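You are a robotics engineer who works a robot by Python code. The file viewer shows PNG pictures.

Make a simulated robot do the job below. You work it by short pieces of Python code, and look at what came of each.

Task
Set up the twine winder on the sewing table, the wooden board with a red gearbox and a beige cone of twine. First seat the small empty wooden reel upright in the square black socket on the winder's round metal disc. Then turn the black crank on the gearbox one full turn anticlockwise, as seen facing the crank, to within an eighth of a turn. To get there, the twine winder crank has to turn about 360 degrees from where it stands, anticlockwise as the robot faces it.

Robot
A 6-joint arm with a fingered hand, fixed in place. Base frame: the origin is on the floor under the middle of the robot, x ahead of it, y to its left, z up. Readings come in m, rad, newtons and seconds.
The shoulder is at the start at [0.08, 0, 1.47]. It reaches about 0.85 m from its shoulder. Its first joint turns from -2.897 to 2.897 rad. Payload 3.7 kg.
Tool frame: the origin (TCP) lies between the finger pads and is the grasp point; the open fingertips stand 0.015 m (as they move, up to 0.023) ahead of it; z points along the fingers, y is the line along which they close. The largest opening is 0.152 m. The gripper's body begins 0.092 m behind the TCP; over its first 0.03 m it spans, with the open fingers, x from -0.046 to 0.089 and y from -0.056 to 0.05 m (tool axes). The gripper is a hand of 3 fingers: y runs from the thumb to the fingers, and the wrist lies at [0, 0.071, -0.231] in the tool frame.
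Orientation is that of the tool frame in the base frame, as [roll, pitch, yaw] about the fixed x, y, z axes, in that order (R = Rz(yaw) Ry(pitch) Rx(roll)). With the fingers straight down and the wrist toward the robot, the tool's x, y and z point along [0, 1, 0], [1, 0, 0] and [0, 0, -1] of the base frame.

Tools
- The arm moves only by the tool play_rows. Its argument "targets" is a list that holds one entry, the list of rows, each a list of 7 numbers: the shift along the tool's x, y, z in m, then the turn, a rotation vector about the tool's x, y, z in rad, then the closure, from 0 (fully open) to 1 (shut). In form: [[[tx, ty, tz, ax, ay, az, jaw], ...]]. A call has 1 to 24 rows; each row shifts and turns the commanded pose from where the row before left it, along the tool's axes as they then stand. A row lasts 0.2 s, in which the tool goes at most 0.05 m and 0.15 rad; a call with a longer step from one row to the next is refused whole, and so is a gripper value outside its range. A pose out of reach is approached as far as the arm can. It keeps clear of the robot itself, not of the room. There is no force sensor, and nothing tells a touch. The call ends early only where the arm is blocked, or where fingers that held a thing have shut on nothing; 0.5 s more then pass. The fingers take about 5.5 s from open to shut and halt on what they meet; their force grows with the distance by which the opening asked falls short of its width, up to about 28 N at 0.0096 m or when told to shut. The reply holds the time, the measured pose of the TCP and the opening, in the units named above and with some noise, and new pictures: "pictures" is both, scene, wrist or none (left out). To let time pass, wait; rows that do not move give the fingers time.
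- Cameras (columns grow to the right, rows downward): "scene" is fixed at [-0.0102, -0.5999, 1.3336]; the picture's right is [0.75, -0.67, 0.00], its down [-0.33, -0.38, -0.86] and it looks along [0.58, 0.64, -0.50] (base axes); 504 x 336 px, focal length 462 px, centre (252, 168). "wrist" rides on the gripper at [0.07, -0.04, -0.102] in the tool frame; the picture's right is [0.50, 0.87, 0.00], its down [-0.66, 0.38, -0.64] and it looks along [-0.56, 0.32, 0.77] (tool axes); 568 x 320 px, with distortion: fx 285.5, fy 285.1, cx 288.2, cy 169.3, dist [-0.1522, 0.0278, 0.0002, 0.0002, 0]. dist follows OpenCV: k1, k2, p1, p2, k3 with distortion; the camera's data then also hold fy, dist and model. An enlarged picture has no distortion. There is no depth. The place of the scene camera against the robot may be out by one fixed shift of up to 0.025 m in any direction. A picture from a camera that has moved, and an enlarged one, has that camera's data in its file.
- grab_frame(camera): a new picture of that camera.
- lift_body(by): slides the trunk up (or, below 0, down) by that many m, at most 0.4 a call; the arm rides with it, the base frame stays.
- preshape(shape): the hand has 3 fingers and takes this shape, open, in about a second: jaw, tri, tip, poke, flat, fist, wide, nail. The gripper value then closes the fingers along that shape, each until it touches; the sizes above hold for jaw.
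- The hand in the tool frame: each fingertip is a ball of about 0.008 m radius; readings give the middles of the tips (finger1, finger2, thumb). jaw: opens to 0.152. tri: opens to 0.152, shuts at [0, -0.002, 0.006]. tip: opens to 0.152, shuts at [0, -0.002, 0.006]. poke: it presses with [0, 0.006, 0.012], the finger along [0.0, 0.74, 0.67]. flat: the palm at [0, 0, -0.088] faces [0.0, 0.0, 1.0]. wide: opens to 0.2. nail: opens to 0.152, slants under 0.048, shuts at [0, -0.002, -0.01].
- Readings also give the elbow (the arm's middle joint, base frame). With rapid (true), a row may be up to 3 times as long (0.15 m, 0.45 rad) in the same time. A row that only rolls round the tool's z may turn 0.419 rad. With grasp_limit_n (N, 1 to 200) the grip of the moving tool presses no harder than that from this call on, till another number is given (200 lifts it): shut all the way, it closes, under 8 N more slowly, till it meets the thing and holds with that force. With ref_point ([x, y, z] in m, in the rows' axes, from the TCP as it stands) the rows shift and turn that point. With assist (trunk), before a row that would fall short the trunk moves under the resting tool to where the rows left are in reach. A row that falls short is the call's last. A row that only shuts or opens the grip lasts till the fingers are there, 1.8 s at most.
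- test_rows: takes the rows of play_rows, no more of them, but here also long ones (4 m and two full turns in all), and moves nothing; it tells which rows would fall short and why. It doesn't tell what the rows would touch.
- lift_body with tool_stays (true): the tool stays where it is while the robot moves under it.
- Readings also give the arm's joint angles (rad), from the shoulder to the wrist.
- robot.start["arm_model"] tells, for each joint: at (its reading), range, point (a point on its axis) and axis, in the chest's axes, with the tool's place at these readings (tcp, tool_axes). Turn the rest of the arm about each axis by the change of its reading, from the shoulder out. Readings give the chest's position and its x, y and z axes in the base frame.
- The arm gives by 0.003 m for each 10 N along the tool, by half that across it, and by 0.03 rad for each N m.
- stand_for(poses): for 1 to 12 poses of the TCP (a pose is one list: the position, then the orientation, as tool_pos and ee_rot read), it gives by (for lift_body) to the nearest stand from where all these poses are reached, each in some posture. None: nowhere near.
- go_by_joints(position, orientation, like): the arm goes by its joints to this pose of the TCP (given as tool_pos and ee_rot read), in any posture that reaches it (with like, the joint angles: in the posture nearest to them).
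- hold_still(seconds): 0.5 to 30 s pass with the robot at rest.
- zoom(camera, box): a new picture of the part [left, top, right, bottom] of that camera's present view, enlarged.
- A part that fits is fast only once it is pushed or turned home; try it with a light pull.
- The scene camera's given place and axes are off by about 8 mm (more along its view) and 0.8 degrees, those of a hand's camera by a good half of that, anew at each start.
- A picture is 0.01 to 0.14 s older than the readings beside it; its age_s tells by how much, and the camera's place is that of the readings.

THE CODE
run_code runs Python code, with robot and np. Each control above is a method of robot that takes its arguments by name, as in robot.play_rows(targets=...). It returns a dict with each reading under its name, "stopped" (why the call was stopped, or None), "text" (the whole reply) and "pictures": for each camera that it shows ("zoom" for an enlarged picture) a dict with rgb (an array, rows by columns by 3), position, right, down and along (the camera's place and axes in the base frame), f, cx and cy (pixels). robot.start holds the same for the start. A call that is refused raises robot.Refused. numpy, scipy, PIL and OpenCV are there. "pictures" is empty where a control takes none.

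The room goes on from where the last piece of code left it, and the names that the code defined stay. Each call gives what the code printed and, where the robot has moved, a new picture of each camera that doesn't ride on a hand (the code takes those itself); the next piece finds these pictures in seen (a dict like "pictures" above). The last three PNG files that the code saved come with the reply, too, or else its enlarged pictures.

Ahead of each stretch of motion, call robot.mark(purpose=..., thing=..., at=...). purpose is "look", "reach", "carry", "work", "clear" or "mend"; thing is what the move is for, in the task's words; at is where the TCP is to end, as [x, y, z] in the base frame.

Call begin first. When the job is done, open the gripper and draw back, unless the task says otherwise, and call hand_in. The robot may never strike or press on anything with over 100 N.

Request:
begin()

```text
The code runs in /workdir/runs/start0.
time_s: 0.0
tool_pos: [0.3284, 0.0155, 0.7995]
ee_rot: [-3.14, 0.0, 1.57]
width: 0.1517
shape: jaw
fingertips: [[0.0733, 0.0419, 0.0057], [-0.0728, 0.0418, 0.0058], [0.0005, -0.0838, 0.0055]]
joint angles: [-0.047, 0.134, 0.0, 1.133, 0.033, -1.965, 0.049]
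elbow: [0.1629, 0.0042, 1.1387]
trunk travel left (down, up): [-0.831, 0.009]
chest position: [0.0002, 0.001, 1.4755]
chest axes: [[1.0, 0.0, 0.0], [0.0, 1.0, 0.0], [0.0, 0.0, 1.0]]
at 0 s; pictures: scene
```

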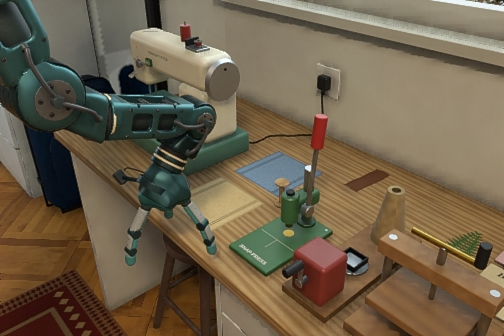

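```python
print(robot.start.keys())
print({k:v for k,v in robot.start.items() if k not in('pictures',)})
from PIL import Image
def save(p,name,s=1):
    im=Image.fromarray(p['rgb'])
    if s!=1: im=im.resize((int(im.width*s),int(im.height*s)),Image.LANCZOS)
    im.save(name)
r=robot.grab_frame(camera='scene'); S0=r['pictures']['scene']; save(S0,'s.png',2.5)
print({k:v for k,v in S0.items() if k!='rgb'})
r=robot.grab_frame(camera='wrist'); W0=r['pictures']['wrist']; save(W0,'w.png',2)
print({k:v for k,v in W0.items() if k!='rgb'})
r=robot.zoom(camera='scene',box=[260,160,440,330]); Z=r['pictures']['zoom']; save(Z,'z.png',1)
print({k:v for k,v in Z.items() if k!='rgb'},Z['rgb'].shape)
```

```text
dict_keys(['stopped', 'text', 'time_s', 'tool_pos', 'ee_rot', 'width', 'shape', 'fingertips', 'joint angles', 'elbow', 'trunk travel left (down, up)', 'chest position', 'chest axes', 'pictures', 'arm_model'])
{'stopped': None, 'text': 'time_s: 0.0\ntool_pos: [0.3284, 0.0155, 0.7995]\nee_rot: [-3.14, 0.0, 1.57]\nwidth: 0.1517\nshape: jaw\nfingertips: [[0.0733, 0.0419, 0.0057], [-0.0728, 0.0418, 0.0058], [0.0005, -0.0838, 0.0055]]\njoint angles: [-0.047, 0.134, 0.0, 1.133, 0.033, -1.965, 0.049]\nelbow: [0.1629, 0.0042, 1.1387]\ntrunk travel left (down, up): [-0.831, 0.009]\nchest position: [0.0002, 0.001, 1.4755]\nchest axes: [[1.0, 0.0, 0.0], [0.0, 1.0, 0.0], [0.0, 0.0, 1.0]]', 'time_s': 0.0, 'tool_pos': [0.3284, 0.0155, 0.7995], 'ee_rot': [-3.14, 0.0, 1.57], 'width': 0.1517, 'shape': 'jaw', 'fingertips': [[0.0733, 0.0419, 0.0057], [-0.0728, 0.0418, 0.0058], [0.0005, -0.0838, 0.0055]], 'joint angles': [-0.047, 0.134, 0.0, 1.133, 0.033, -1.965, 0.049], 'elbow': [0.1629, 0.0042, 1.1387], 'trunk travel left (down, up)': [-0.831, 0.009], 'chest position': [0.0002, 0.001, 1.4755], 'chest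 axes': [[1.0, 0.0, 0.0], [0.0, 1.0, 0.0], [0.0, 0.0, 1.0]], 'arm_model': {'at': [-0.04677, 0.13509, 0.0, 1.13272, 0.03264, -1.96507, 0.04852], 'range': [[-2.86234, 2.86234], [-1.15192, 2.16421], [0.0, 0.0], [0.03491, 2.56563], [-2.86234, 2.86234], [-2.00713, 0.95993], [-3.00197, 3.00197]], 'point': [[0.08, 0.0, 0.0933], [0.08, 0.0, -0.0049], [0.0938, 0.0006, -0.1064], [0.1606, 0.0038, -0.3384], [0.23, 0.007, -0.3969], [0.3997, 0.0149, -0.45], [0.3547, 0.0149, -0.5036]], 'axis': [[0.0, 0.0, -1.0], [0.0467, -0.9989, 0.0], [0.0, 0.0, 0.0], [0.0467, -0.9989, 0.0], [0.9534, 0.0446, -0.2984], [0.0369, -0.9988, -0.0311], [-0.6428, 0.0001, -0.7661]], 'slides': [False, False, False, False, False, False, False], 'tcp': [0.329, 0.0149, -0.6805], 'tool_axes': [[0.0002, 1.0, 0.0], [1.0, -0.0002, 0.0], [0.0, 0.0, -1.0]]}}
{'position': array([-0.0102, -0.5999,  1.3336]), 'right': array([ 0.746, -0.666,  0.   ]), 'down': array([-0.3349, -0.3751, -0.8644]), 'along': array([ 0.5757,  0.6448, -0.5029]), 'f': 461.6, 'cx': 252.0, 'cy': 168.0, 'age_s': 0.086}
{'position': array([0.29  , 0.0856, 0.9026]), 'right': array([ 8.663e-01,  4.994e-01, -3.000e-04]), 'down': array([ 0.3826, -0.6633,  0.6432]), 'along': array([ 0.321 , -0.5573, -0.7657]), 'f': 285.5, 'cx': 288.2, 'cy': 169.3, 'fy': 285.1, 'dist': array([-0.1522,  0.0278,  0.0002,  0.0002,  0.    ]), 'model': 'radial', 'age_s': 0.043}
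{'position': array([-0.0102, -0.5999,  1.3336]), 'right': array([ 0.746, -0.666,  0.   ]), 'down': array([-0.3349, -0.3751, -0.8644]), 'along': array([ 0.5757,  0.6448, -0.5029]), 'f': 912.3, 'cx': 58.3, 'cy': 15.8, 'age_s': 0.086} (336, 504, 3)
at 0 s; pictures: s.png, w.png, z.png
```

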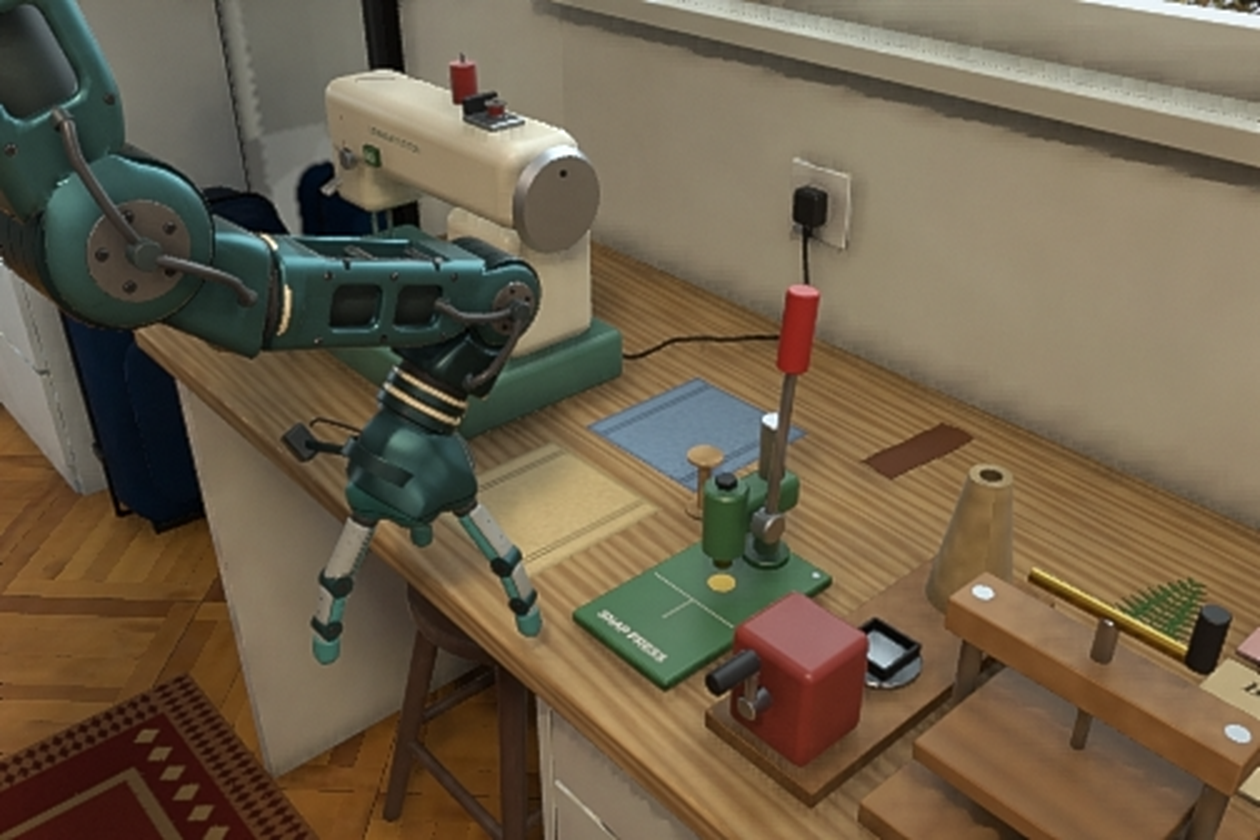

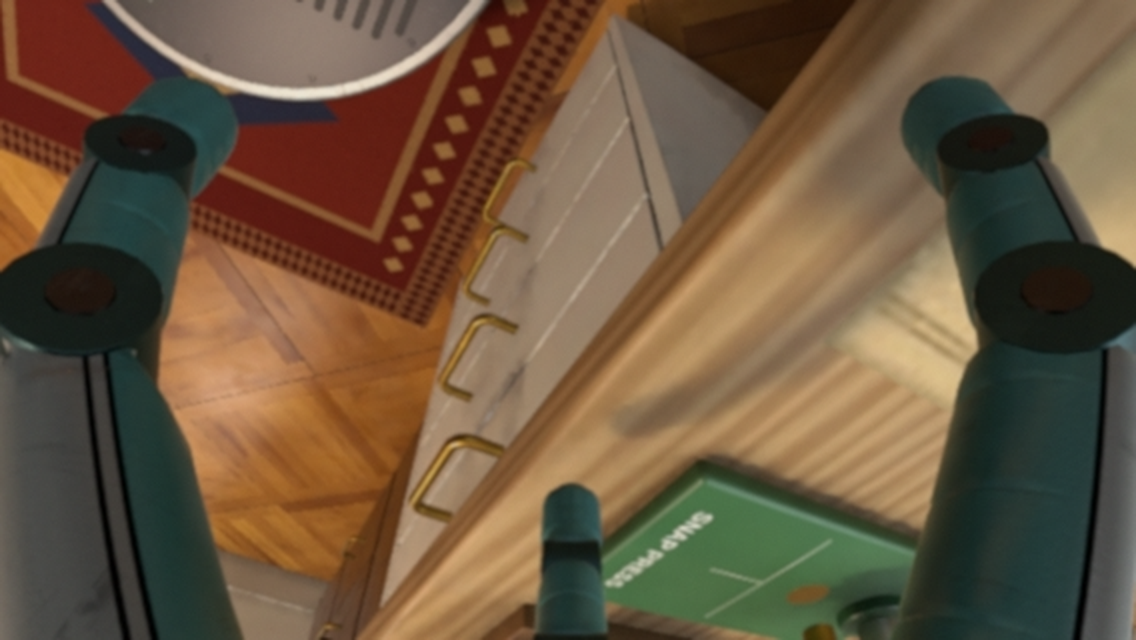

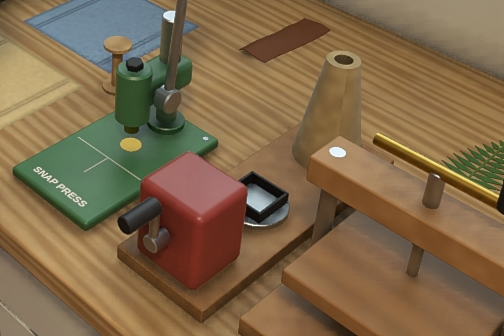

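```python
def zoom(cam,box,name,s=2):
    r=robot.zoom(camera=cam,box=box); Z=r['pictures']['zoom']; save(Z,name,s); return Z
Zr=zoom('scene',[250,165,334,221],'zr.png')
Zs=zoom('scene',[314,234,398,290],'zs.png')
Zc=zoom('scene',[264,245,348,301],'zc.png')
for Z in (Zr,Zs,Zc): print(Z['f'],Z['cx'],Z['cy'])
```

```text
2769.5 12.0 18.0
2769.5 -372.0 -396.0
2769.5 -72.0 -462.0
at 0 s; pictures: zr.png, zs.png, zc.png
```

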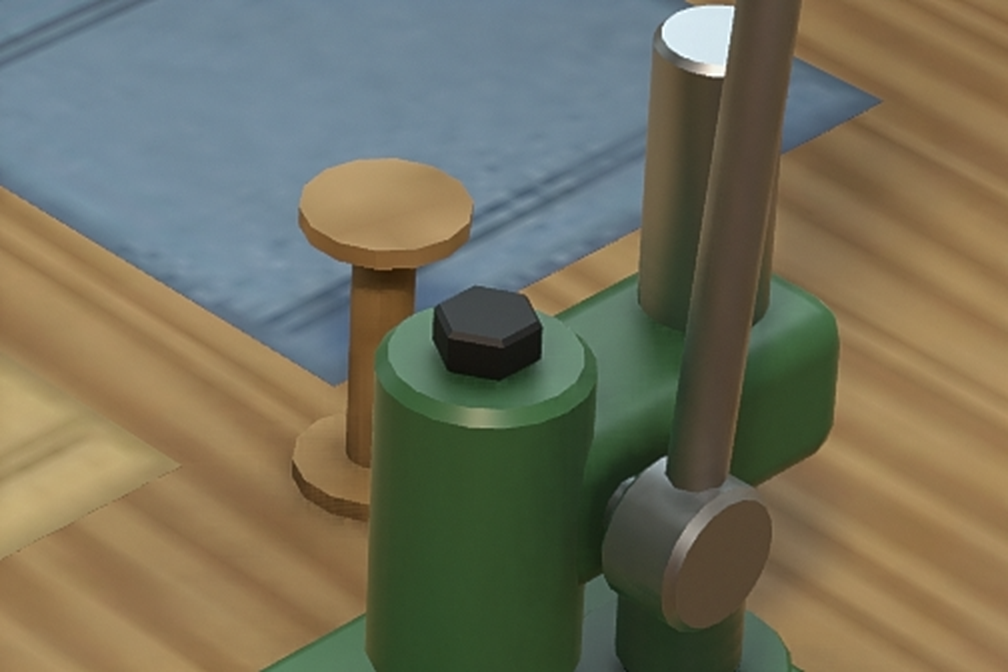

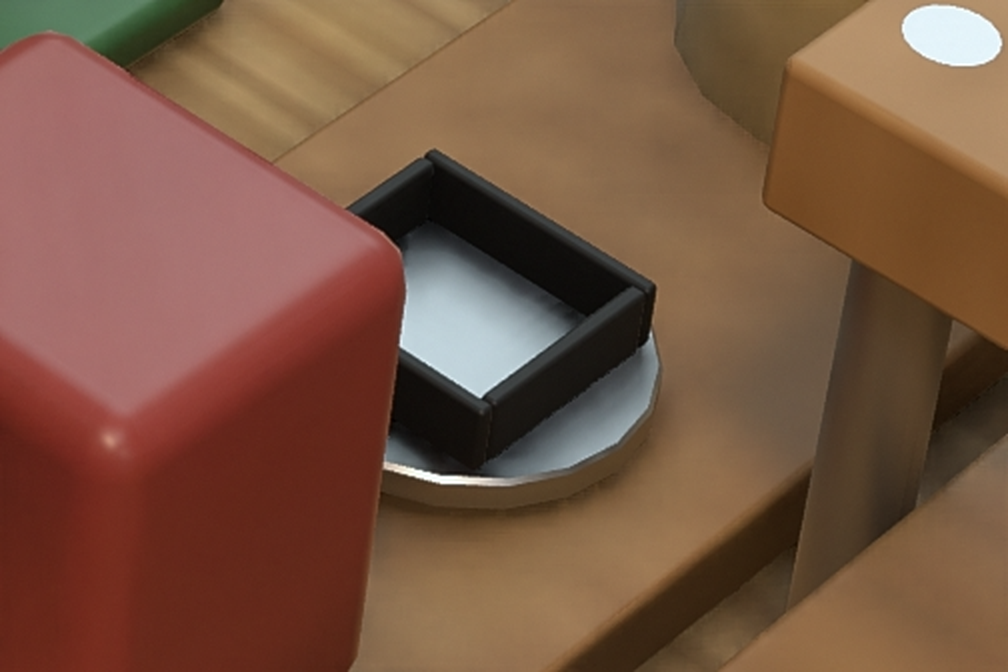

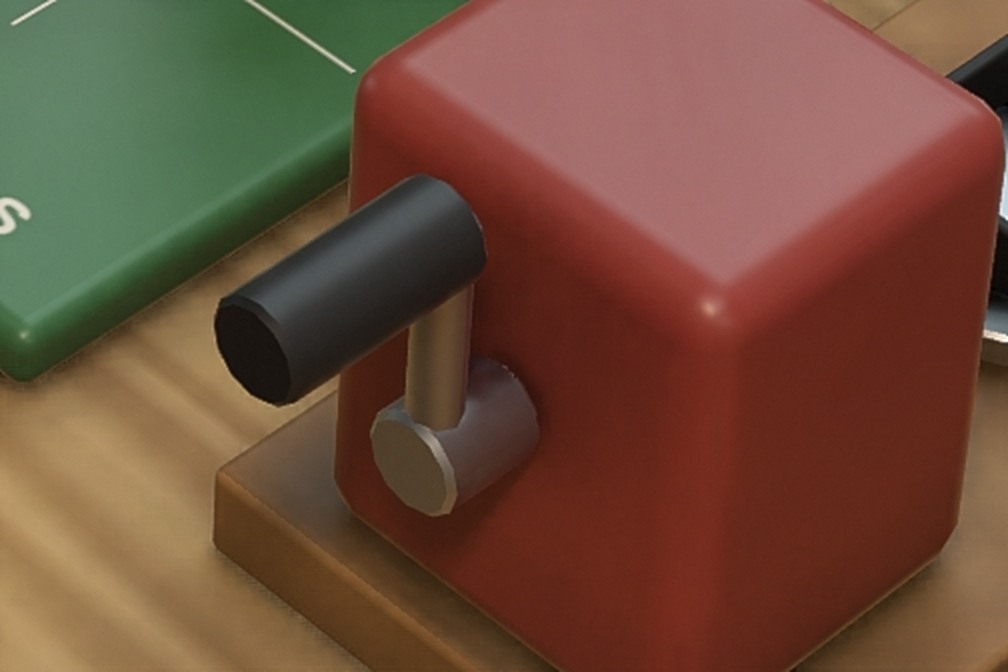

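```python
import cv2
from scipy.spatial.transform import Rotation as Rot
def ray(P,u,v):
    if 'dist' in P and P.get('dist') is not None:
        K=np.array([[P['f'],0,P['cx']],[0,P.get('fy',P['f']),P['cy']],[0,0,1]])
        x,y=cv2.undistortPointsIter(np.array([[[u,v]]],float),K,np.array(P['dist']),None,None,(3,100,1e-9))[0,0]
    else:
        x=(u-P['cx'])/P['f']; y=(v-P['cy'])/P.get('fy',P['f'])
    d=x*np.array(P['right'])+y*np.array(P['down'])+np.array(P['along'])
    return np.array(P['position']),d/np.linalg.norm(d)
def proj(P,X):
    d=np.array(X)-np.array(P['position'])
    x=d@P['right']/(d@P['along']); y=d@P['down']/(d@P['along'])
    if 'dist' in P and P.get('dist') is not None:
        k1,k2,p1,p2,k3=P['dist']; r2=x*x+y*y; c=1+k1*r2+k2*r2*r2+k3*r2**3
        x,y=x*c+2*p1*x*y+p2*(r2+2*x*x), y*c+p1*(r2+2*y*y)+2*p2*x*y
    return np.array([P['f']*x+P['cx'],P.get('fy',P['f'])*y+P['cy']])
def atz(P,u,v,z):
    o,d=ray(P,u,v); return o+d*(z-o[2])/d[2]
def tri(rays):
    A=np.zeros((3,3));b=np.zeros(3)
    for o,d in rays:
        M=np.eye(3)-np.outer(d,d);A+=M;b+=M@o
    X=np.linalg.solve(A,b)
    return X,[round(float(np.linalg.norm(np.cross(X-o,d))),4) for o,d in rays]
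np.set_printoptions(precision=4,suppress=True)
Zw=zoom('wrist',[290,220,468,320],'zw.png')
Zp=zoom('scene',[222,205,342,285],'zp.png')
Zh=zoom('scene',[105,180,240,270],'zh.png')
print({k:v for k,v in Zw.items() if k!='rgb'})
print(tri([ray(W0,404,297.5),ray(S0,721/2.5,583/2.5)]))
print(tri([ray(W0,350,233),ray(S0,573/2.5,612/2.5)]))
```

```text
{'position': array([0.29  , 0.0856, 0.9026]), 'right': array([ 0.8663,  0.4994, -0.0003]), 'down': array([ 0.3826, -0.6633,  0.6432]), 'along': array([ 0.321 , -0.5573, -0.7657]), 'f': 769.8, 'cx': 9.5, 'cy': -137.6, 'age_s': 0.043}
(array([ 0.5334, -0.103 ,  0.7664]), [0.0081, 0.0081])
(array([ 0.4234, -0.0508,  0.7591]), [0.0036, 0.0036])
at 0 s; pictures: zw.png, zp.png, zh.png
```

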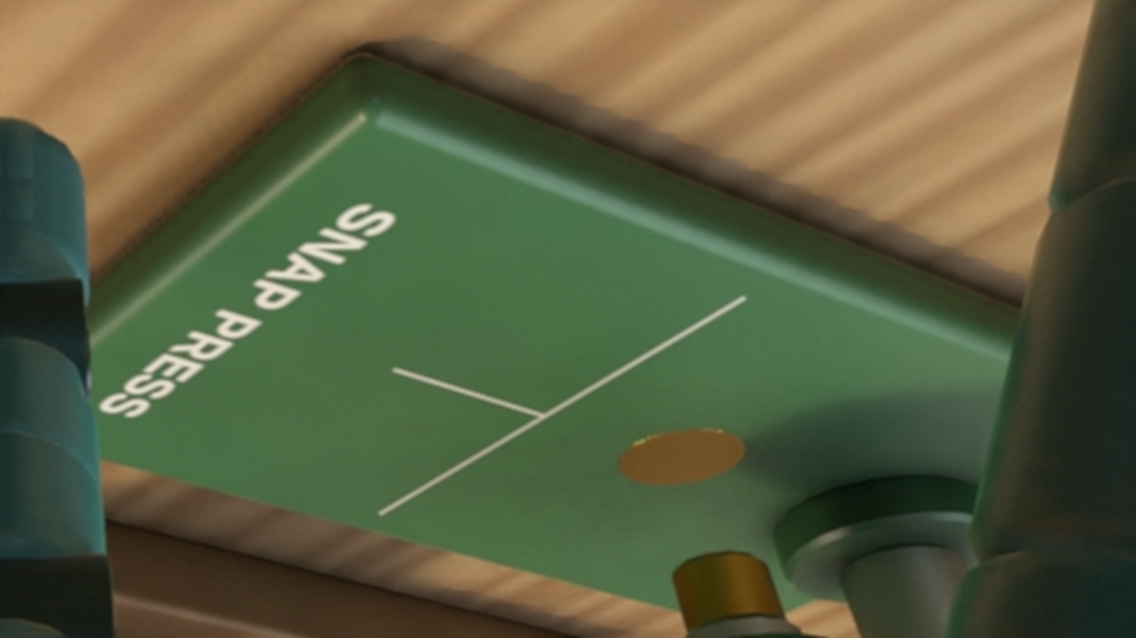

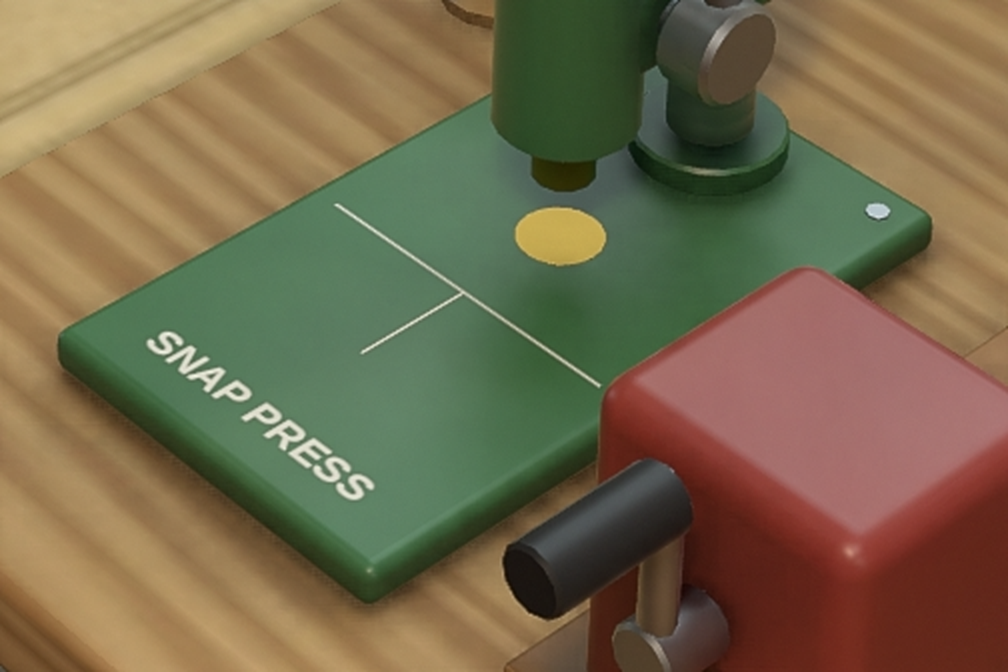

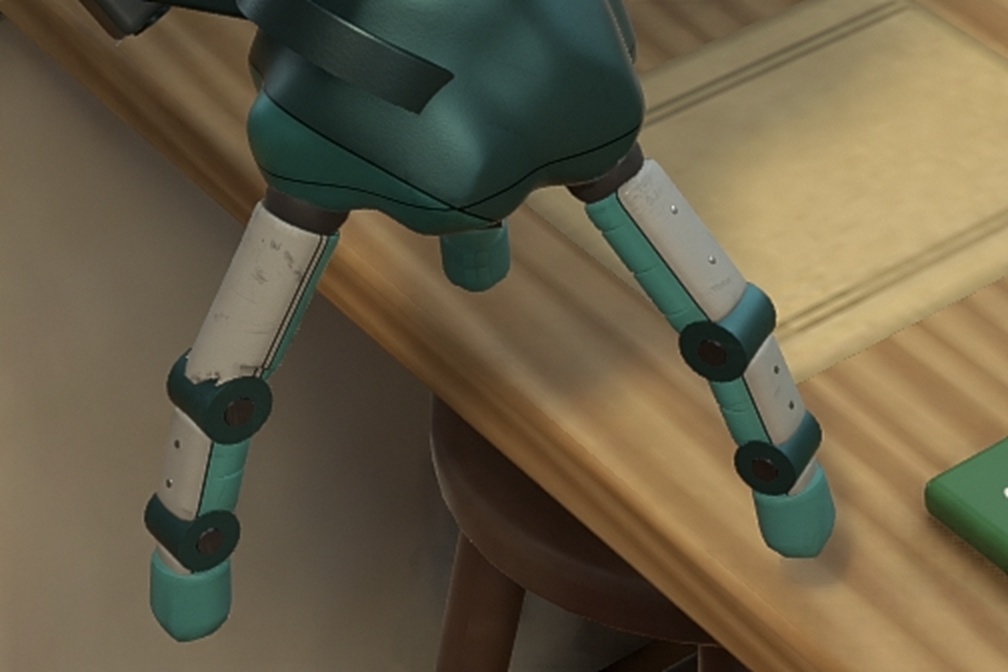

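```python
def Rm(e): return Rot.from_euler('xyz',e).as_matrix()
st=robot.start
R0=Rm(st['ee_rot']); p0=np.array(st['tool_pos'])
tips=[p0+R0@np.array(t) for t in st['fingertips']]
for t in tips: print(t,proj(Zh,t)*2,proj(W0,t)*2)
pairs=[((745,297),(336,205)),((380,514),(600,385)),((394,370),(361,353)),((545,415),(463,293)),((682,457),(560,236))]
for a,b in pairs: print(tri([ray(Zw,a[0]/2,a[1]/2),ray(Zp,b[0]/2,b[1]/2)]))
```

```text
[0.3703 0.0888 0.7937] [453.1756 208.6988] [924.939  136.4754]
[ 0.3701 -0.0573  0.7936] [779.2652 467.5667] [570.6503 503.7096]
[0.2446 0.0161 0.7941] [166.7892 544.3141] [215.5493 138.9757]
(array([ 0.5034, -0.0584,  0.7649]), [0.0077, 0.0077])
(array([ 0.5005, -0.1488,  0.7672]), [0.0071, 0.0071])
(array([ 0.4688, -0.1047,  0.7662]), [0.0069, 0.0069])
(array([ 0.5017, -0.1037,  0.766 ]), [0.0075, 0.0075])
(array([ 0.5341, -0.1031,  0.766 ]), [0.0079, 0.0079])
at 0 s; pictures: none, as the robot has not moved
```

```python
dS=-(S0['right']*0.005+S0['down']*0.0134)
def cs(P):
    Q=dict(P);Q['position']=P['position']+dS;return Q
for a,b in pairs: print(tri([ray(Zw,a[0]/2,a[1]/2),ray(cs(Zp),b[0]/2,b[1]/2)]))
zt=0.757
print('reel base',atz(cs(Zr),378/2,458/2,zt+.004))
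def vert(P,u,v,xy):
    o,d=ray(P,u,v); t=((np.array(xy[:2])-o[:2])@d[:2])/(d[:2]@d[:2]); return o+t*d
b=atz(cs(Zr),378/2,458/2,zt+.004)
t=vert(cs(Zr),386/2,205/2,b); print('reel top',t, 174/2/2769.5*((t-cs(Zr)['position'])@Zr['along']))
for n,(u,v),z in [('board corner',(812,805),zt),('board corner l',(706,728),zt),('col base',(768,555),zt+.016),('plate',(830,585),zt),('plate',(668,690),zt),('plate',(573,620),zt),('cone',(968,590),zt+.016),('table edge',(135,338),zt),('table edge',(715,838),zt),('sew',(622,378),zt),('sew',(465,440),zt),('flower',(860,820),zt),('wall',(1000,410),zt)]:
    print(n,atz(cs(S0),u/2.5,v/2.5,z))
for u,v in [(432,152),(655,285),(485,405)]: print('sock',atz(cs(Zs),u/2,v/2,zt+.036))
c=atz(cs(S0),768/2.5,555/2.5,zt+.016)
print(vert(cs(S0),802/2.5,290/2.5,c),vert(cs(S0),772/2.5,420/2.5,c))
c=atz(cs(S0),968/2.5,590/2.5,zt+.016)
print(vert(cs(S0),990/2.5,475/2.5,c))
g=atz(cs(S0),803/2.5,765/2.5,zt+.016);print('gear corner',g,vert(cs(S0),802/2.5,675/2.5,g))
print(atz(cs(Zc),345/2,505/2,zt+.016),atz(cs(Zc),945/2,555/2,zt+.016))
Za=zoom('scene',[330,170,504,336],'za.png')
Zb=zoom('scene',[220,100,400,250],'zb.png')
```

```text
(array([ 0.4997, -0.0525,  0.7735]), [0.0021, 0.0021])
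(array([ 0.498 , -0.1413,  0.7747]), [0.0018, 0.0018])
(array([ 0.4659, -0.0973,  0.7743]), [0.0018, 0.0018])
(array([ 0.4986, -0.0969,  0.774 ]), [0.002, 0.002])
(array([ 0.5308, -0.0967,  0.7738]), [0.0022, 0.0022])
reel base [ 0.6046 -0.0023  0.761 ]
reel top [ 0.6044 -0.0021  0.8162] 0.03139722452763721
board corner [ 0.4229 -0.2833  0.757 ]
board corner l [ 0.4199 -0.19    0.757 ]
col base [ 0.5833 -0.0977  0.773 ]
plate [ 0.6075 -0.1449  0.757 ]
plate [ 0.4259 -0.1452  0.757 ]
plate [ 0.4238 -0.0394  0.757 ]
cone [ 0.6668 -0.2334  0.773 ]
table edge [0.3629 0.6836 0.757 ]
table edge [ 0.3577 -0.2601  0.757 ]
sew [0.7176 0.2357 0.757 ]
sew [0.5167 0.2416 0.757 ]
flower [ 0.4364 -0.3115  0.757 ]
wall [ 0.9615 -0.0757  0.757 ]
sock [ 0.5655 -0.2183  0.793 ]
sock [ 0.5658 -0.2594  0.793 ]
sock [ 0.526  -0.2585  0.793 ]
[ 0.5897 -0.1056  1.0099] [ 0.5803 -0.0942  0.9008]
[ 0.667  -0.2338  0.8807]
gear corner [ 0.432  -0.2663  0.773 ] [ 0.4282 -0.2612  0.8497]
[ 0.4282 -0.2059  0.773 ] [ 0.4842 -0.2689  0.773 ]
at 0 s; pictures: za.png, zb.png
```

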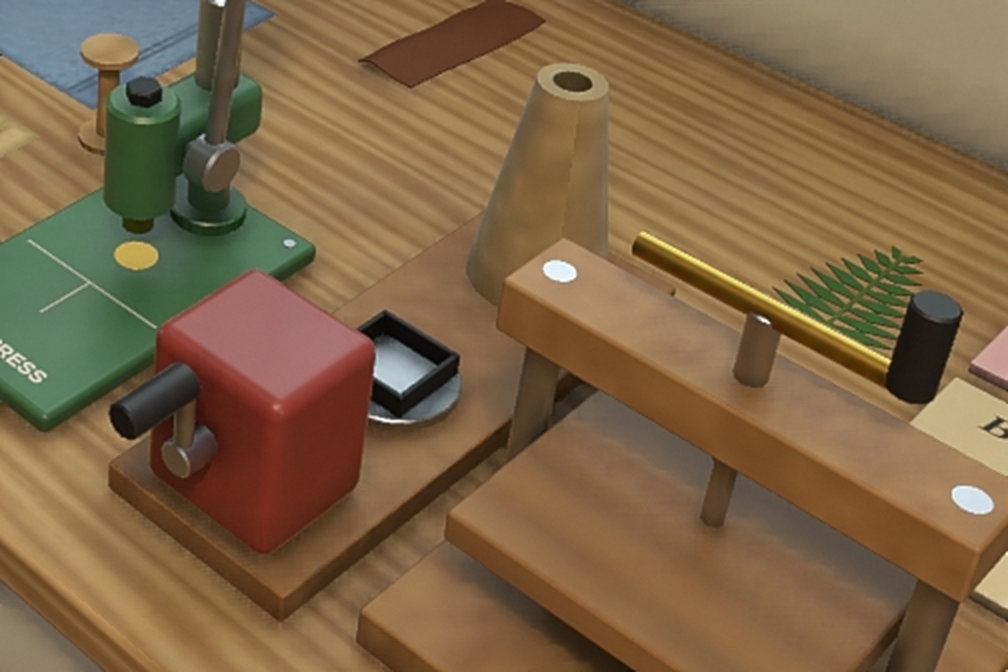

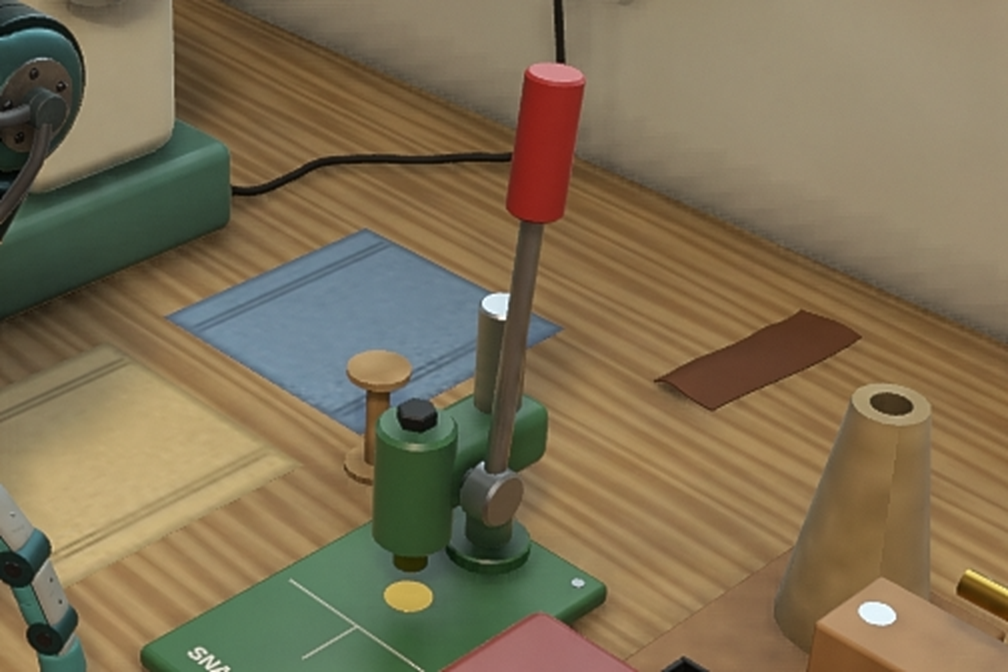

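```python
from scipy.optimize import least_squares
AM=st['arm_model']; q0=np.array(AM['at']); rng=np.array(AM['range']); PT=np.array(AM['point']); AX=np.array(AM['axis'])
act=[0,1,3,4,5,6]
def fk(q,chest=1.4755,pts=False):
    R=np.eye(3);t=np.zeros(3);P=[]
    for i in range(7):
        P.append(R@PT[i]+t+[0,0,chest])
        if i==2: continue
        a=AX[i]/np.linalg.norm(AX[i]);Ri=Rot.from_rotvec(a*(q[i]-q0[i])).as_matrix()
        t=t+R@(PT[i]-Ri@PT[i]);R=R@Ri
    p=R@np.array(AM['tcp'])+t+[0,0,chest]; Rt=R@np.array(AM['tool_axes']).T
    return (p,Rt,P) if pts else (p,Rt)
def ik(p,R,qi,chest=1.48):
    def f(x):
        q=np.zeros(7);q[act]=x;pp,RR=fk(q,chest)
        return np.r_[pp-p,0.3*Rot.from_matrix(RR@R.T).as_rotvec()]
    s=least_squares(f,np.clip(np.array(qi)[act],rng[act,0]+1e-4,rng[act,1]-1e-4),bounds=(rng[act,0],rng[act,1]))
    q=np.zeros(7);q[act]=s.x
    return q,np.linalg.norm(s.fun)
Rd=np.array([[0,1,0],[1,0,0],[0,0,-1.]]).T
def Rz(d): return Rot.from_euler('z',d,degrees=True).as_matrix()
def Ry(d): return Rot.from_euler('y',d,degrees=True).as_matrix()
print(fk(q0))
for yaw in (0,-30,30,-60,60,-90):
  print('yaw',yaw)
  for p in [(0.42,0.01,0.86),(0.5,0,0.92),(0.602,0,0.87),(0.602,0,0.815),(0.56,-0.01,0.92),(0.48,-0.1,0.97),(0.45,-0.1,0.93),(0.545,-0.239,0.93),(0.545,-0.239,0.835)]:
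    q,e=ik(np.array(p),Rz(yaw)@Rd,q0);print(p,q,round(e,4))
def aty(P,u,v,y):
    o,d=ray(P,u,v); return o+d*(y-o[1])/d[1]
print(aty(cs(Zc),205,231,-0.238),aty(cs(Zc),126.5,176,-0.238),aty(cs(Zc),222,113,-0.238),aty(cs(Zc),250,205,-0.238))
```

```text
(array([0.329 , 0.0149, 0.795 ]), array([[ 0.0002,  1.    ,  0.    ],
       [ 1.    , -0.0002,  0.    ],
       [ 0.    ,  0.    , -1.    ]]))
yaw 0
(0.42, 0.01, 0.86) [-0.0248  0.435   0.      0.8708  0.0176 -2.0071  0.0266] 0.0144
(0.5, 0, 0.92) [-0.0002  0.748   0.      0.5477  0.0001 -2.0071  0.0001] 0.0095
(0.602, 0, 0.87) [-0.0002  0.8871  0.      0.2356  0.0001 -1.6733  0.0001] 0.075
(0.602, 0, 0.815) [-0.0002  0.8139  0.      0.2356  0.0001 -1.557   0.0001] 0.101
(0.56, -0.01, 0.92) [ 0.018   0.9308  0.      0.2356 -0.012  -1.8128 -0.017 ] 0.0254
(0.48, -0.1, 0.97) [ 0.2093  0.9109  0.      0.3338 -0.1469 -2.0071 -0.2199] 0.0413
(0.45, -0.1, 0.93) [ 0.2248  0.7245  0.      0.5444 -0.1589 -2.0071 -0.2403] 0.0404
(0.545, -0.239, 0.93) [ 0.4208  0.9672  0.      0.2355 -0.2715 -1.7536 -0.3927] 0.0462
(0.545, -0.239, 0.835) [ 0.4232  0.8352  0.      0.2356 -0.2658 -1.5534 -0.3497] 0.0874
yaw -30
(0.42, 0.01, 0.86) [ 0.0604  0.3605  0.      1.0261  0.3229 -2.0071  0.5086] 0.0058
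(0.5, 0, 0.92) [ 0.0718  0.6737  0.      0.6988  0.3152 -2.0071  0.4938] 0.0085
(0.602, 0, 0.87) [ 0.0574  0.8809  0.      0.2356  0.2931 -1.6173  0.4016] 0.0696
(0.602, 0, 0.815) [ 0.0555  0.8073  0.      0.2357  0.2921 -1.5035  0.3759] 0.0959
(0.56, -0.01, 0.92) [ 0.0827  0.9254  0.      0.2356  0.2835 -1.7603  0.4072] 0.0202
(0.48, -0.1, 0.97) [ 0.285   0.9063  0.      0.343   0.1672 -2.0071  0.251 ] 0.0415
(0.45, -0.1, 0.93) [ 0.3021  0.7253  0.      0.5428  0.1564 -2.0071  0.2365] 0.0404
(0.545, -0.239, 0.93) [ 0.4803  0.9719  0.      0.2356  0.0288 -1.8017  0.0411] 0.0509
(0.545, -0.239, 0.835) [ 0.48    0.8405  0.      0.2356  0.0279 -1.5979  0.0365] 0.0917
yaw 30
(0.42, 0.01, 0.86) [-0.1099  0.3737  0.      0.9974 -0.2898 -2.0071 -0.453 ] 0.0078
(0.5, 0, 0.92) [-0.0722  0.6736  0.      0.6988 -0.315  -2.0071 -0.4935] 0.0085
(0.602, 0, 0.87) [-0.0578  0.8808  0.      0.2356 -0.293  -1.6172 -0.4013] 0.0696
(0.602, 0, 0.815) [-0.0558  0.8073  0.      0.2355 -0.2919 -1.5034 -0.3756] 0.0959
(0.56, -0.01, 0.92) [-0.0462  0.9245  0.      0.2355 -0.3054 -1.7513 -0.4396] 0.0193
(0.48, -0.1, 0.97) [ 0.1499  0.7141  0.      0.7207 -0.462  -2.0071 -0.7664] 0.0435
(0.45, -0.1, 0.93) [ 0.1639  0.4982  0.      0.9909 -0.4727 -2.0071 -0.7957] 0.0318
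(0.545, -0.239, 0.93) [ 0.3713  0.9522  0.      0.2355 -0.5245 -1.5982 -0.7956] 0.031
(0.545, -0.239, 0.835) [ 0.3765  0.818   0.      0.2355 -0.5269 -1.4075 -0.7126] 0.0737
yaw -60
(0.42, 0.01, 0.86) [ 0.1354  0.2633  0.      1.1956  0.5629 -1.8812  0.9704] 0.0
(0.5, 0, 0.92) [ 0.1335  0.5174  0.      1.0146  0.5777 -1.9417  1.014 ] 0.0
(0.602, 0, 0.87) [ 0.104   0.8634  0.      0.2357  0.5454 -1.4592  0.776 ] 0.0545
(0.602, 0, 0.815) [ 0.1001  0.7888  0.      0.2357  0.5516 -1.3512  0.7279] 0.0818
(0.56, -0.01, 0.92) [ 0.1368  0.9094  0.      0.2357  0.5326 -1.6042  0.801 ] 0.0048
(0.48, -0.1, 0.97) [ 0.3419  0.6874  0.      0.7739  0.4826 -2.0071  0.8103] 0.0427
(0.45, -0.1, 0.93) [ 0.3632  0.5006  0.      0.986   0.4704 -2.0071  0.791 ] 0.032
(0.545, -0.239, 0.93) [ 0.5388  0.9651  0.      0.2357  0.3237 -1.7321  0.4711] 0.0441
(0.545, -0.239, 0.835) [ 0.5358  0.8328  0.      0.2357  0.318  -1.5334  0.4199] 0.0855
yaw 60
(0.42, 0.01, 0.86) [-0.1877  0.2744  0.      1.1789 -0.5413 -1.9036 -0.9207] 0.0
(0.5, 0, 0.92) [-0.1338  0.5173  0.      1.0144 -0.5776 -1.9417 -1.0136] 0.0
(0.602, 0, 0.87) [-0.1043  0.8634  0.      0.2355 -0.5453 -1.4591 -0.7757] 0.0544
(0.602, 0, 0.815) [-0.1004  0.7888  0.      0.2355 -0.5514 -1.3511 -0.7276] 0.0818
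(0.56, -0.01, 0.92) [-0.0989  0.9077  0.      0.2355 -0.5493 -1.588  -0.8305] 0.0032
(0.48, -0.1, 0.97) [ 0.0896  0.4293  0.      1.352  -0.6996 -2.0071 -1.3705] 0.0012
(0.45, -0.1, 0.93) [ 0.0953  0.328   0.      1.3656 -0.6769 -1.9376 -1.314 ] 0.0
(0.545, -0.239, 0.93) [ 0.3423  0.931   0.      0.2355 -0.701  -1.36   -1.1673] 0.0081
(0.545, -0.239, 0.835) [ 0.3501  0.7926  0.      0.2355 -0.7341 -1.1784 -1.0485] 0.0532
yaw -90
(0.42, 0.01, 0.86) [ 0.1764  0.1528  0.      1.351   0.6867 -1.632   1.3923] 0.0
(0.5, 0, 0.92) [ 0.1666  0.3921  0.      1.2267  0.6951 -1.7144  1.4736] 0.0
(0.602, 0, 0.87) [ 0.1292  0.8388  0.      0.2357  0.7342 -1.2195  1.124 ] 0.0325
(0.602, 0, 0.815) [ 0.1235  0.7624  0.      0.2357  0.7605 -1.1179  1.0541] 0.0615
(0.56, -0.01, 0.92) [ 0.1664  0.6435  0.      0.7825  0.6866 -1.5655  1.3507] 0.0
(0.48, -0.1, 0.97) [ 0.4031  0.422   0.      1.3673  0.7062 -1.9956  1.4008] 0.0
(0.45, -0.1, 0.93) [ 0.432   0.3289  0.      1.3644  0.6762 -1.9398  1.3107] 0.0
(0.545, -0.239, 0.93) [ 0.5852  0.9486  0.      0.2357  0.5639 -1.5594  0.8669] 0.0272
(0.545, -0.239, 0.835) [ 0.5795  0.8138  0.      0.2357  0.5702 -1.3705  0.7772] 0.0703
[ 0.4041 -0.238   0.8202] [ 0.3727 -0.238   0.8591] [ 0.4076 -0.238   0.859 ] [ 0.4217 -0.238   0.8182]
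at 0 s; pictures: none, as the robot has not moved
```

```python
from scipy.interpolate import CubicSpline, PchipInterpolator
from scipy.spatial.transform import Slerp, RotationSpline
qg=np.array([0.1,0.5,0,1.0,0.3,-0.7,2.5])
for ch in (1.475,1.40,1.37,1.34):
  print('chest',ch)
  for p,yaw in [((0.602,-0.004,0.97),-160),((0.602,-0.004,0.815),-160),((0.56,-0.01,0.92),-160),((0.44,-0.1,0.97),-150),((0.545,-0.239,0.93),-140),((0.545,-0.239,0.835),-140)]:
    q,e=ik(np.array(p),Rz(yaw)@Rd,qg,ch);print(p,yaw,q,round(e,4))
  for pitch in (25,):
    Rc=Ry(-(90-pitch))@Rz(-60)@Rd
    for a in (0,90,180,270):
        p=np.array([0.385,-0.238+0.039*np.sin(np.radians(a)),0.82+0.039*np.cos(np.radians(a))])
        q,e=ik(p,Rc,np.array([1.2,0.3,0,1,-1,-1.4,0.5]),ch);print('crank',a,q,round(e,4),fk(q,ch,True)[2][3])
print(aty(cs(Zb),555/2,75/2,-0.125),aty(cs(Zb),495/2,490/2,-0.125))
# approach feasibility
q=q0
for s in np.linspace(0,1,11):
    p=p0+(np.array([0.602,-0.004,0.98])-p0)*s
    q,e=ik(p,Rz(-160*s)@Rd,q,1.48);print(round(s,1),p,q,round(e,4))
```

```text
chest 1.475
(0.602, -0.004, 0.97) -160 [ 0.0616  0.4942  0.      1.264   0.2893 -1.1193  2.6905] 0.0
(0.602, -0.004, 0.815) -160 [ 0.0598  0.7132  0.      0.2357  0.7651 -0.3717  2.092 ] 0.0149
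(0.56, -0.01, 0.92) -160 [ 0.0823  0.3539  0.      1.3065  0.3186 -1.032   2.635 ] 0.0
(0.44, -0.1, 0.97) -150 [ 0.4251  0.1099  0.      1.8462  0.5508 -1.5116  2.2868] 0.0
(0.545, -0.239, 0.93) -140 [ 0.6054  0.6924  0.      0.7466  0.6993 -1.2984  1.6916] 0.0
(0.545, -0.239, 0.835) -140 [ 0.599   0.7758  0.      0.2357  0.8509 -0.9384  1.3433] 0.0309
crank 0 [ 1.2153  0.21    0.      0.8664  0.7999 -1.5671 -0.7382] 0.0 [ 0.1167 -0.0988  1.1436]
crank 90 [ 1.1673  0.2027  0.      0.68    0.8365 -1.4054 -0.8525] 0.0 [ 0.1205 -0.0948  1.1428]
crank 180 [ 1.1936  0.4132  0.      0.2357  0.8466 -1.214  -1.0185] 0.0305 [ 0.1423 -0.1572  1.1716]
crank 270 [ 1.2424  0.4953  0.      0.2357  0.8056 -1.3092 -0.9879] 0.0192 [ 0.1423 -0.1827  1.1864]
chest 1.4
(0.602, -0.004, 0.97) -160 [ 0.0616  0.5379  0.      1.4763  0.2653 -1.3656  2.7643] 0.0
(0.602, -0.004, 0.815) -160 [ 0.0616  0.5292  0.      0.8965  0.3646 -0.8037  2.5607] 0.0
(0.56, -0.01, 0.92) -160 [ 0.0823  0.3757  0.      1.558   0.2833 -1.2932  2.723 ] 0.0
(0.44, -0.1, 0.97) -150 [ 0.4251  0.1941  0.      2.0404  0.5595 -1.7485  2.4335] 0.0
(0.545, -0.239, 0.93) -140 [ 0.6054  0.6563  0.      1.1027  0.6689 -1.5473  1.8955] 0.0
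(0.545, -0.239, 0.835) -140 [ 0.6054  0.7379  0.      0.5755  0.7266 -1.2033  1.6051] 0.0
crank 0 [ 1.2153  0.0865  0.      1.3509  0.8322 -1.8159 -0.4739] 0.0 [ 0.1024 -0.0604  1.0581]
crank 90 [ 1.1673  0.0162  0.      1.2794  0.8287 -1.6855 -0.548 ] 0.0 [ 0.096  -0.0373  1.0544]
crank 180 [ 1.2153  0.219   0.      0.8387  0.8    -1.5541 -0.7515] 0.0 [ 0.1177 -0.1016  1.0695]
crank 270 [ 1.2534  0.2664  0.      0.9423  0.7879 -1.6846 -0.6681] 0.0 [ 0.1186 -0.1175  1.075 ]
chest 1.37
(0.602, -0.004, 0.97) -160 [ 0.0616  0.5699  0.      1.5386  0.2614 -1.4566  2.7892] 0.0
(0.602, -0.004, 0.815) -160 [ 0.0616  0.5022  0.      1.0604  0.3253 -0.9327  2.6214] 0.0
(0.56, -0.01, 0.92) -160 [ 0.0823  0.4005  0.      1.6357  0.2767 -1.3917  2.7521] 0.0
(0.44, -0.1, 0.97) -150 [ 0.4251  0.2442  0.      2.102   0.5733 -1.8429  2.4949] 0.0
(0.545, -0.239, 0.93) -140 [ 0.6054  0.668   0.      1.1946  0.6701 -1.6286  1.9599] 0.0
(0.545, -0.239, 0.835) -140 [ 0.6054  0.679   0.      0.8116  0.6908 -1.3381  1.7257] 0.0
crank 0 [ 1.2153  0.0672  0.      1.491   0.8587 -1.8961 -0.3798] 0.0 [ 0.1002 -0.0542  1.0269]
crank 90 [ 1.1673 -0.0167  0.      1.4378  0.8434 -1.7697 -0.4538] 0.0 [ 0.0915 -0.027   1.0232]
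crank 180 [ 1.2153  0.1482  0.      1.0748  0.8049 -1.6691 -0.6327] 0.0 [ 0.1096 -0.0797  1.0327]
crank 270 [ 1.2534  0.2168  0.      1.1403  0.8057 -1.7885 -0.5606] 0.0 [ 0.1136 -0.1023  1.0393]
chest 1.34
(0.602, -0.004, 0.97) -160 [ 0.0616  0.609   0.      1.5896  0.2597 -1.5437  2.8124] 0.0
(0.602, -0.004, 0.815) -160 [ 0.0616  0.4931  0.      1.1903  0.3009 -1.0476  2.6658] 0.0
(0.56, -0.01, 0.92) -160 [ 0.0823  0.4334  0.      1.7024  0.2731 -1.4876  2.7794] 0.0
(0.44, -0.1, 0.97) -150 [ 0.4251  0.3034  0.      2.1543  0.5935 -1.9359  2.5595] 0.0
(0.545, -0.239, 0.93) -140 [ 0.6054  0.6894  0.      1.2694  0.6758 -1.7038  2.02  ] 0.0
(0.545, -0.239, 0.835) -140 [ 0.6054  0.658   0.      0.9668  0.6753 -1.4422  1.8118] 0.0
crank 0 [ 1.2153  0.0592  0.      1.6147  0.8925 -1.9703 -0.2847] 0.0 [ 0.0992 -0.0517  0.9964]
crank 90 [ 1.1673 -0.037   0.      1.5767  0.8651 -1.8476 -0.3617] 0.0 [ 0.0888 -0.0206  0.9927]
crank 180 [ 1.2153  0.1045  0.      1.2566  0.8197 -1.7642 -0.5314] 0.0 [ 0.1045 -0.066   0.9993]
crank 270 [ 1.2534  0.1876  0.      1.2997  0.8313 -1.8775 -0.4622] 0.0 [ 0.1106 -0.0932  1.0063]
[ 0.5674 -0.125   1.0214] [ 0.5501 -0.125   0.8346]
0.0 [0.3284 0.0155 0.7995] [-0.0488  0.1332  0.      1.1353  0.0339 -1.9657  0.0504] 0.0
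0.1 [0.3558 0.0135 0.8175] [ 0.017   0.1895  0.      1.1327  0.184  -1.9967  0.2795] 0.0
0.2 [0.3831 0.0116 0.8356] [ 0.0709  0.2367  0.      1.1382  0.3361 -1.9908  0.5274] 0.0
0.3 [0.4105 0.0096 0.8537] [ 0.1128  0.274   0.      1.1547  0.4761 -1.9474  0.7837] 0.0
0.4 [0.4378 0.0077 0.8717] [ 0.1424  0.3023  0.      1.1825  0.5901 -1.8689  1.0401] 0.0
0.5 [0.4652 0.0057 0.8898] [ 0.1591  0.3242  0.      1.2186  0.6668 -1.7608  1.2935] 0.0
0.6 [0.4926 0.0038 0.9078] [ 0.1625  0.3434  0.      1.2577  0.6983 -1.6311  1.546 ] 0.0
0.7 [0.5199 0.0018 0.9259] [ 0.1527  0.3649  0.      1.2924  0.6786 -1.49    1.8041] 0.0
0.8 [ 0.5473 -0.0001  0.9439] [ 0.1308  0.3939  0.      1.3143  0.6035 -1.3507  2.0771] 0.0
0.9 [ 0.5746 -0.002   0.9619] [ 0.0992  0.4357  0.      1.314   0.4712 -1.228   2.3734] 0.0
1.0 [ 0.602 -0.004  0.98 ] [ 0.0616  0.4953  0.      1.2811  0.2869 -1.1367  2.6962] 0.0
at 0 s; pictures: none, as the robot has not moved
```

```python
class St: pass
C=St(); C.p=p0.copy(); C.R=R0.copy(); C.j=0.0; C.r=st
def prof(n,ramp=3):
    v=np.array([min(1,(i+1)/(ramp+1),(n-i)/(ramp+1)) for i in range(n)]); return np.cumsum(v)/v.sum()
def mkrows(poses):
    p,R=C.p.copy(),C.R.copy();rows=[]
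    for pp,RR,j in poses:
        rows.append([float(x) for x in (*(R.T@(np.array(pp)-p)),*Rot.from_matrix(R.T@RR).as_rotvec(),j)]);p,R=np.array(pp),RR
    return rows
def upd(r):
    C.p=np.array(r['tool_pos']);C.R=Rm(r['ee_rot']);C.r=r
def play(poses,**kw):
    r=robot.play_rows(targets=[mkrows(poses)],**kw); upd(r); C.j=poses[-1][2]; print(r['text']); return r
def shot(cam,name=None,s=2):
    P=robot.grab_frame(camera=cam)['pictures'][cam]
    if name: save(P,name,s)
    return P
pA=np.array([0.602,-0.004,0.965])
poses=[(p0+(pA-p0)*s**1.15,Rz(-160*s)@Rd,min(0.6,0.6*s*1.2)) for s in prof(24,3)]
rows=mkrows(poses);print(np.abs(rows).max(0))
print(robot.test_rows(targets=[rows])['text'])
```

```text
[0.014  0.0108 0.0089 0.0016 0.     0.133  0.6   ]
every row is in reach
fingertips at the last pose, as now bent (base frame): [[0.588, -0.087, 0.958], [0.538, 0.05, 0.958], [0.682, 0.024, 0.958]]
at 0 s; pictures: scene
```

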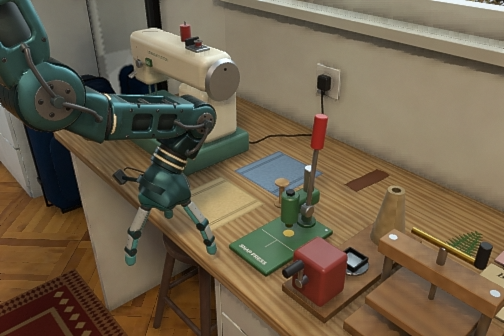

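```python
robot.mark(purpose='reach',thing='small empty wooden reel',at=[0.602,-0.004,0.817])
r=play(poses)
W1=shot('wrist','w1.png'); R1=r
uv=proj(W1,[0.602,-0.004,0.79]);print(uv)
Zw1=zoom('wrist',[int(uv[0]-71),max(0,int(uv[1]-40)),int(uv[0]+71),max(0,int(uv[1]-40))+80],'zw1.png')
Zh1=zoom('scene',[225,70,345,150],'zh1.png')
for t in r['fingertips']:
    X=C.p+C.R@np.array(t);print(X,proj(cs(Zh1),X)*2,proj(W1,X)*2)
```

```text
time_s: 5.9
tool_pos: [0.603, -0.0046, 0.9634]
ee_rot: [-3.141, 0.0, -1.224]
width: 0.0603
shape: jaw
fingertips: [[0.0326, 0.0195, 0.0065], [-0.0331, 0.0189, 0.0061], [0.0001, -0.0382, 0.0061]]
joint angles: [0.061, 0.494, 0.0, 1.22, 0.291, -1.075, 2.679]
elbow: [0.2713, -0.0099, 1.1863]
joints allow a turn about the tool's z of: [0.175, -1.396]
trunk travel left (down, up): [-0.831, 0.009]
chest position: [0.0003, 0.001, 1.4755]
chest axes: [[1.0, 0.0, -0.0001], [0.0, 1.0, 0.0], [0.0001, 0.0, 1.0]]
[289.9725  49.0675]
[ 0.5957 -0.0419  0.9569] [595.4708 507.1346] [733.4121 235.2695]
[0.574  0.0201 0.9573] [343.5871 448.1003] [581.0403 412.9936]
[0.639  0.0083 0.9573] [568.6861 389.3207] [431.917  233.5197]
at 6 s; pictures: scene, w1.png, zw1.png, zh1.png
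```

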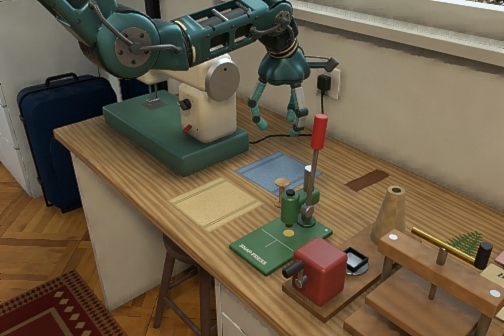

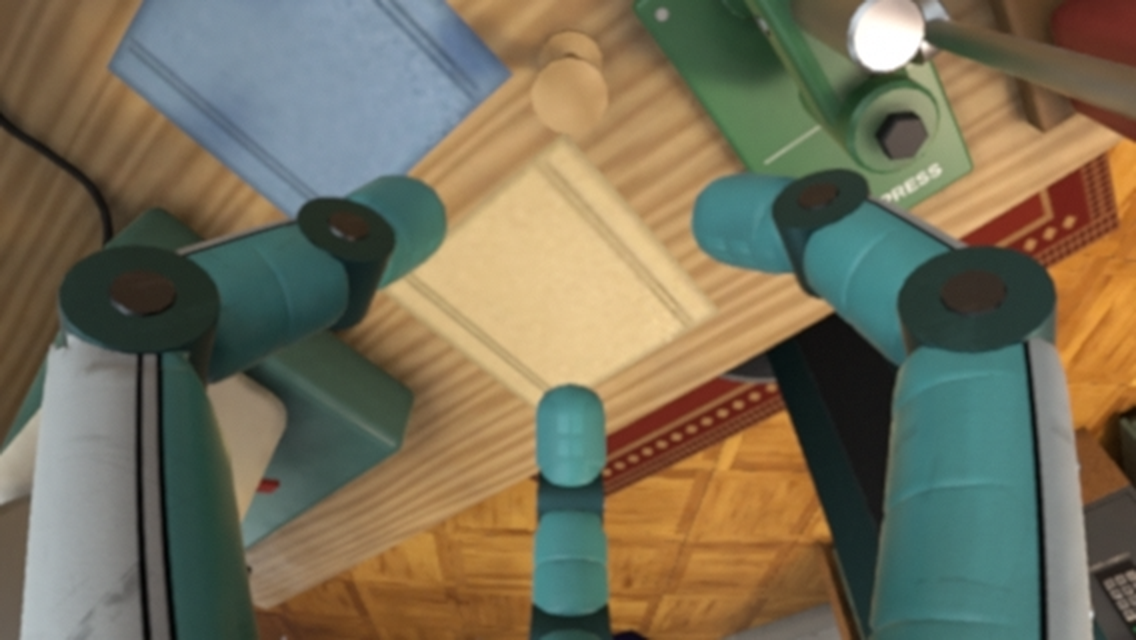

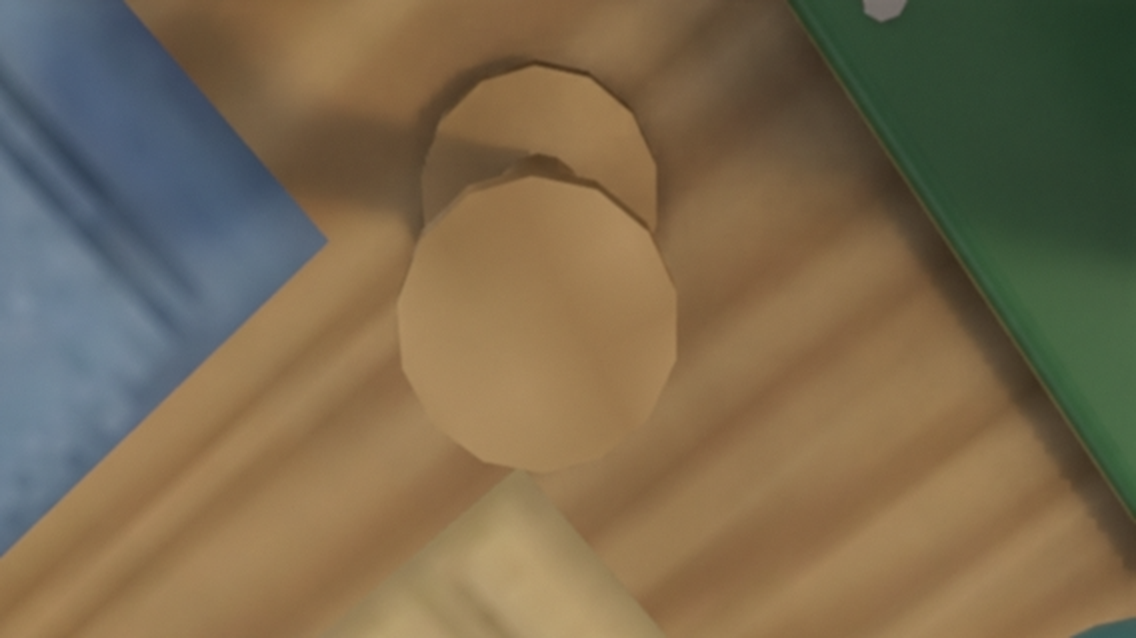

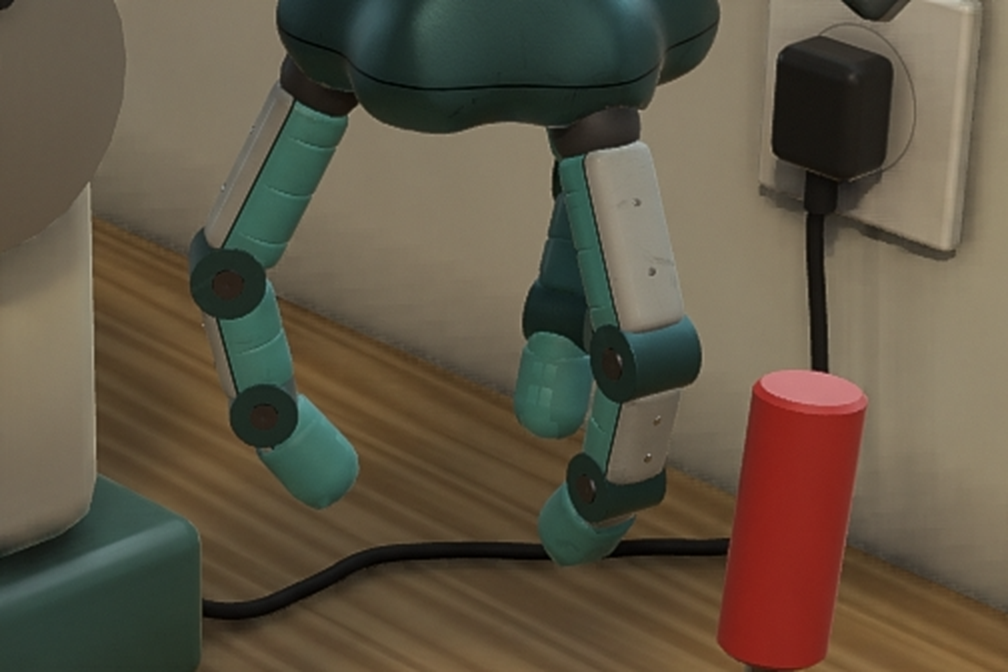

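```python
Za1=zoom('wrist',[300,0,568,151],'a.png')
Za2=zoom('wrist',[40,0,380,191],'b.png')
Zs1=zoom('scene',[160,135,340,255],'c.png')
```

```text
at 6 s; pictures: a.png, b.png, c.png
```

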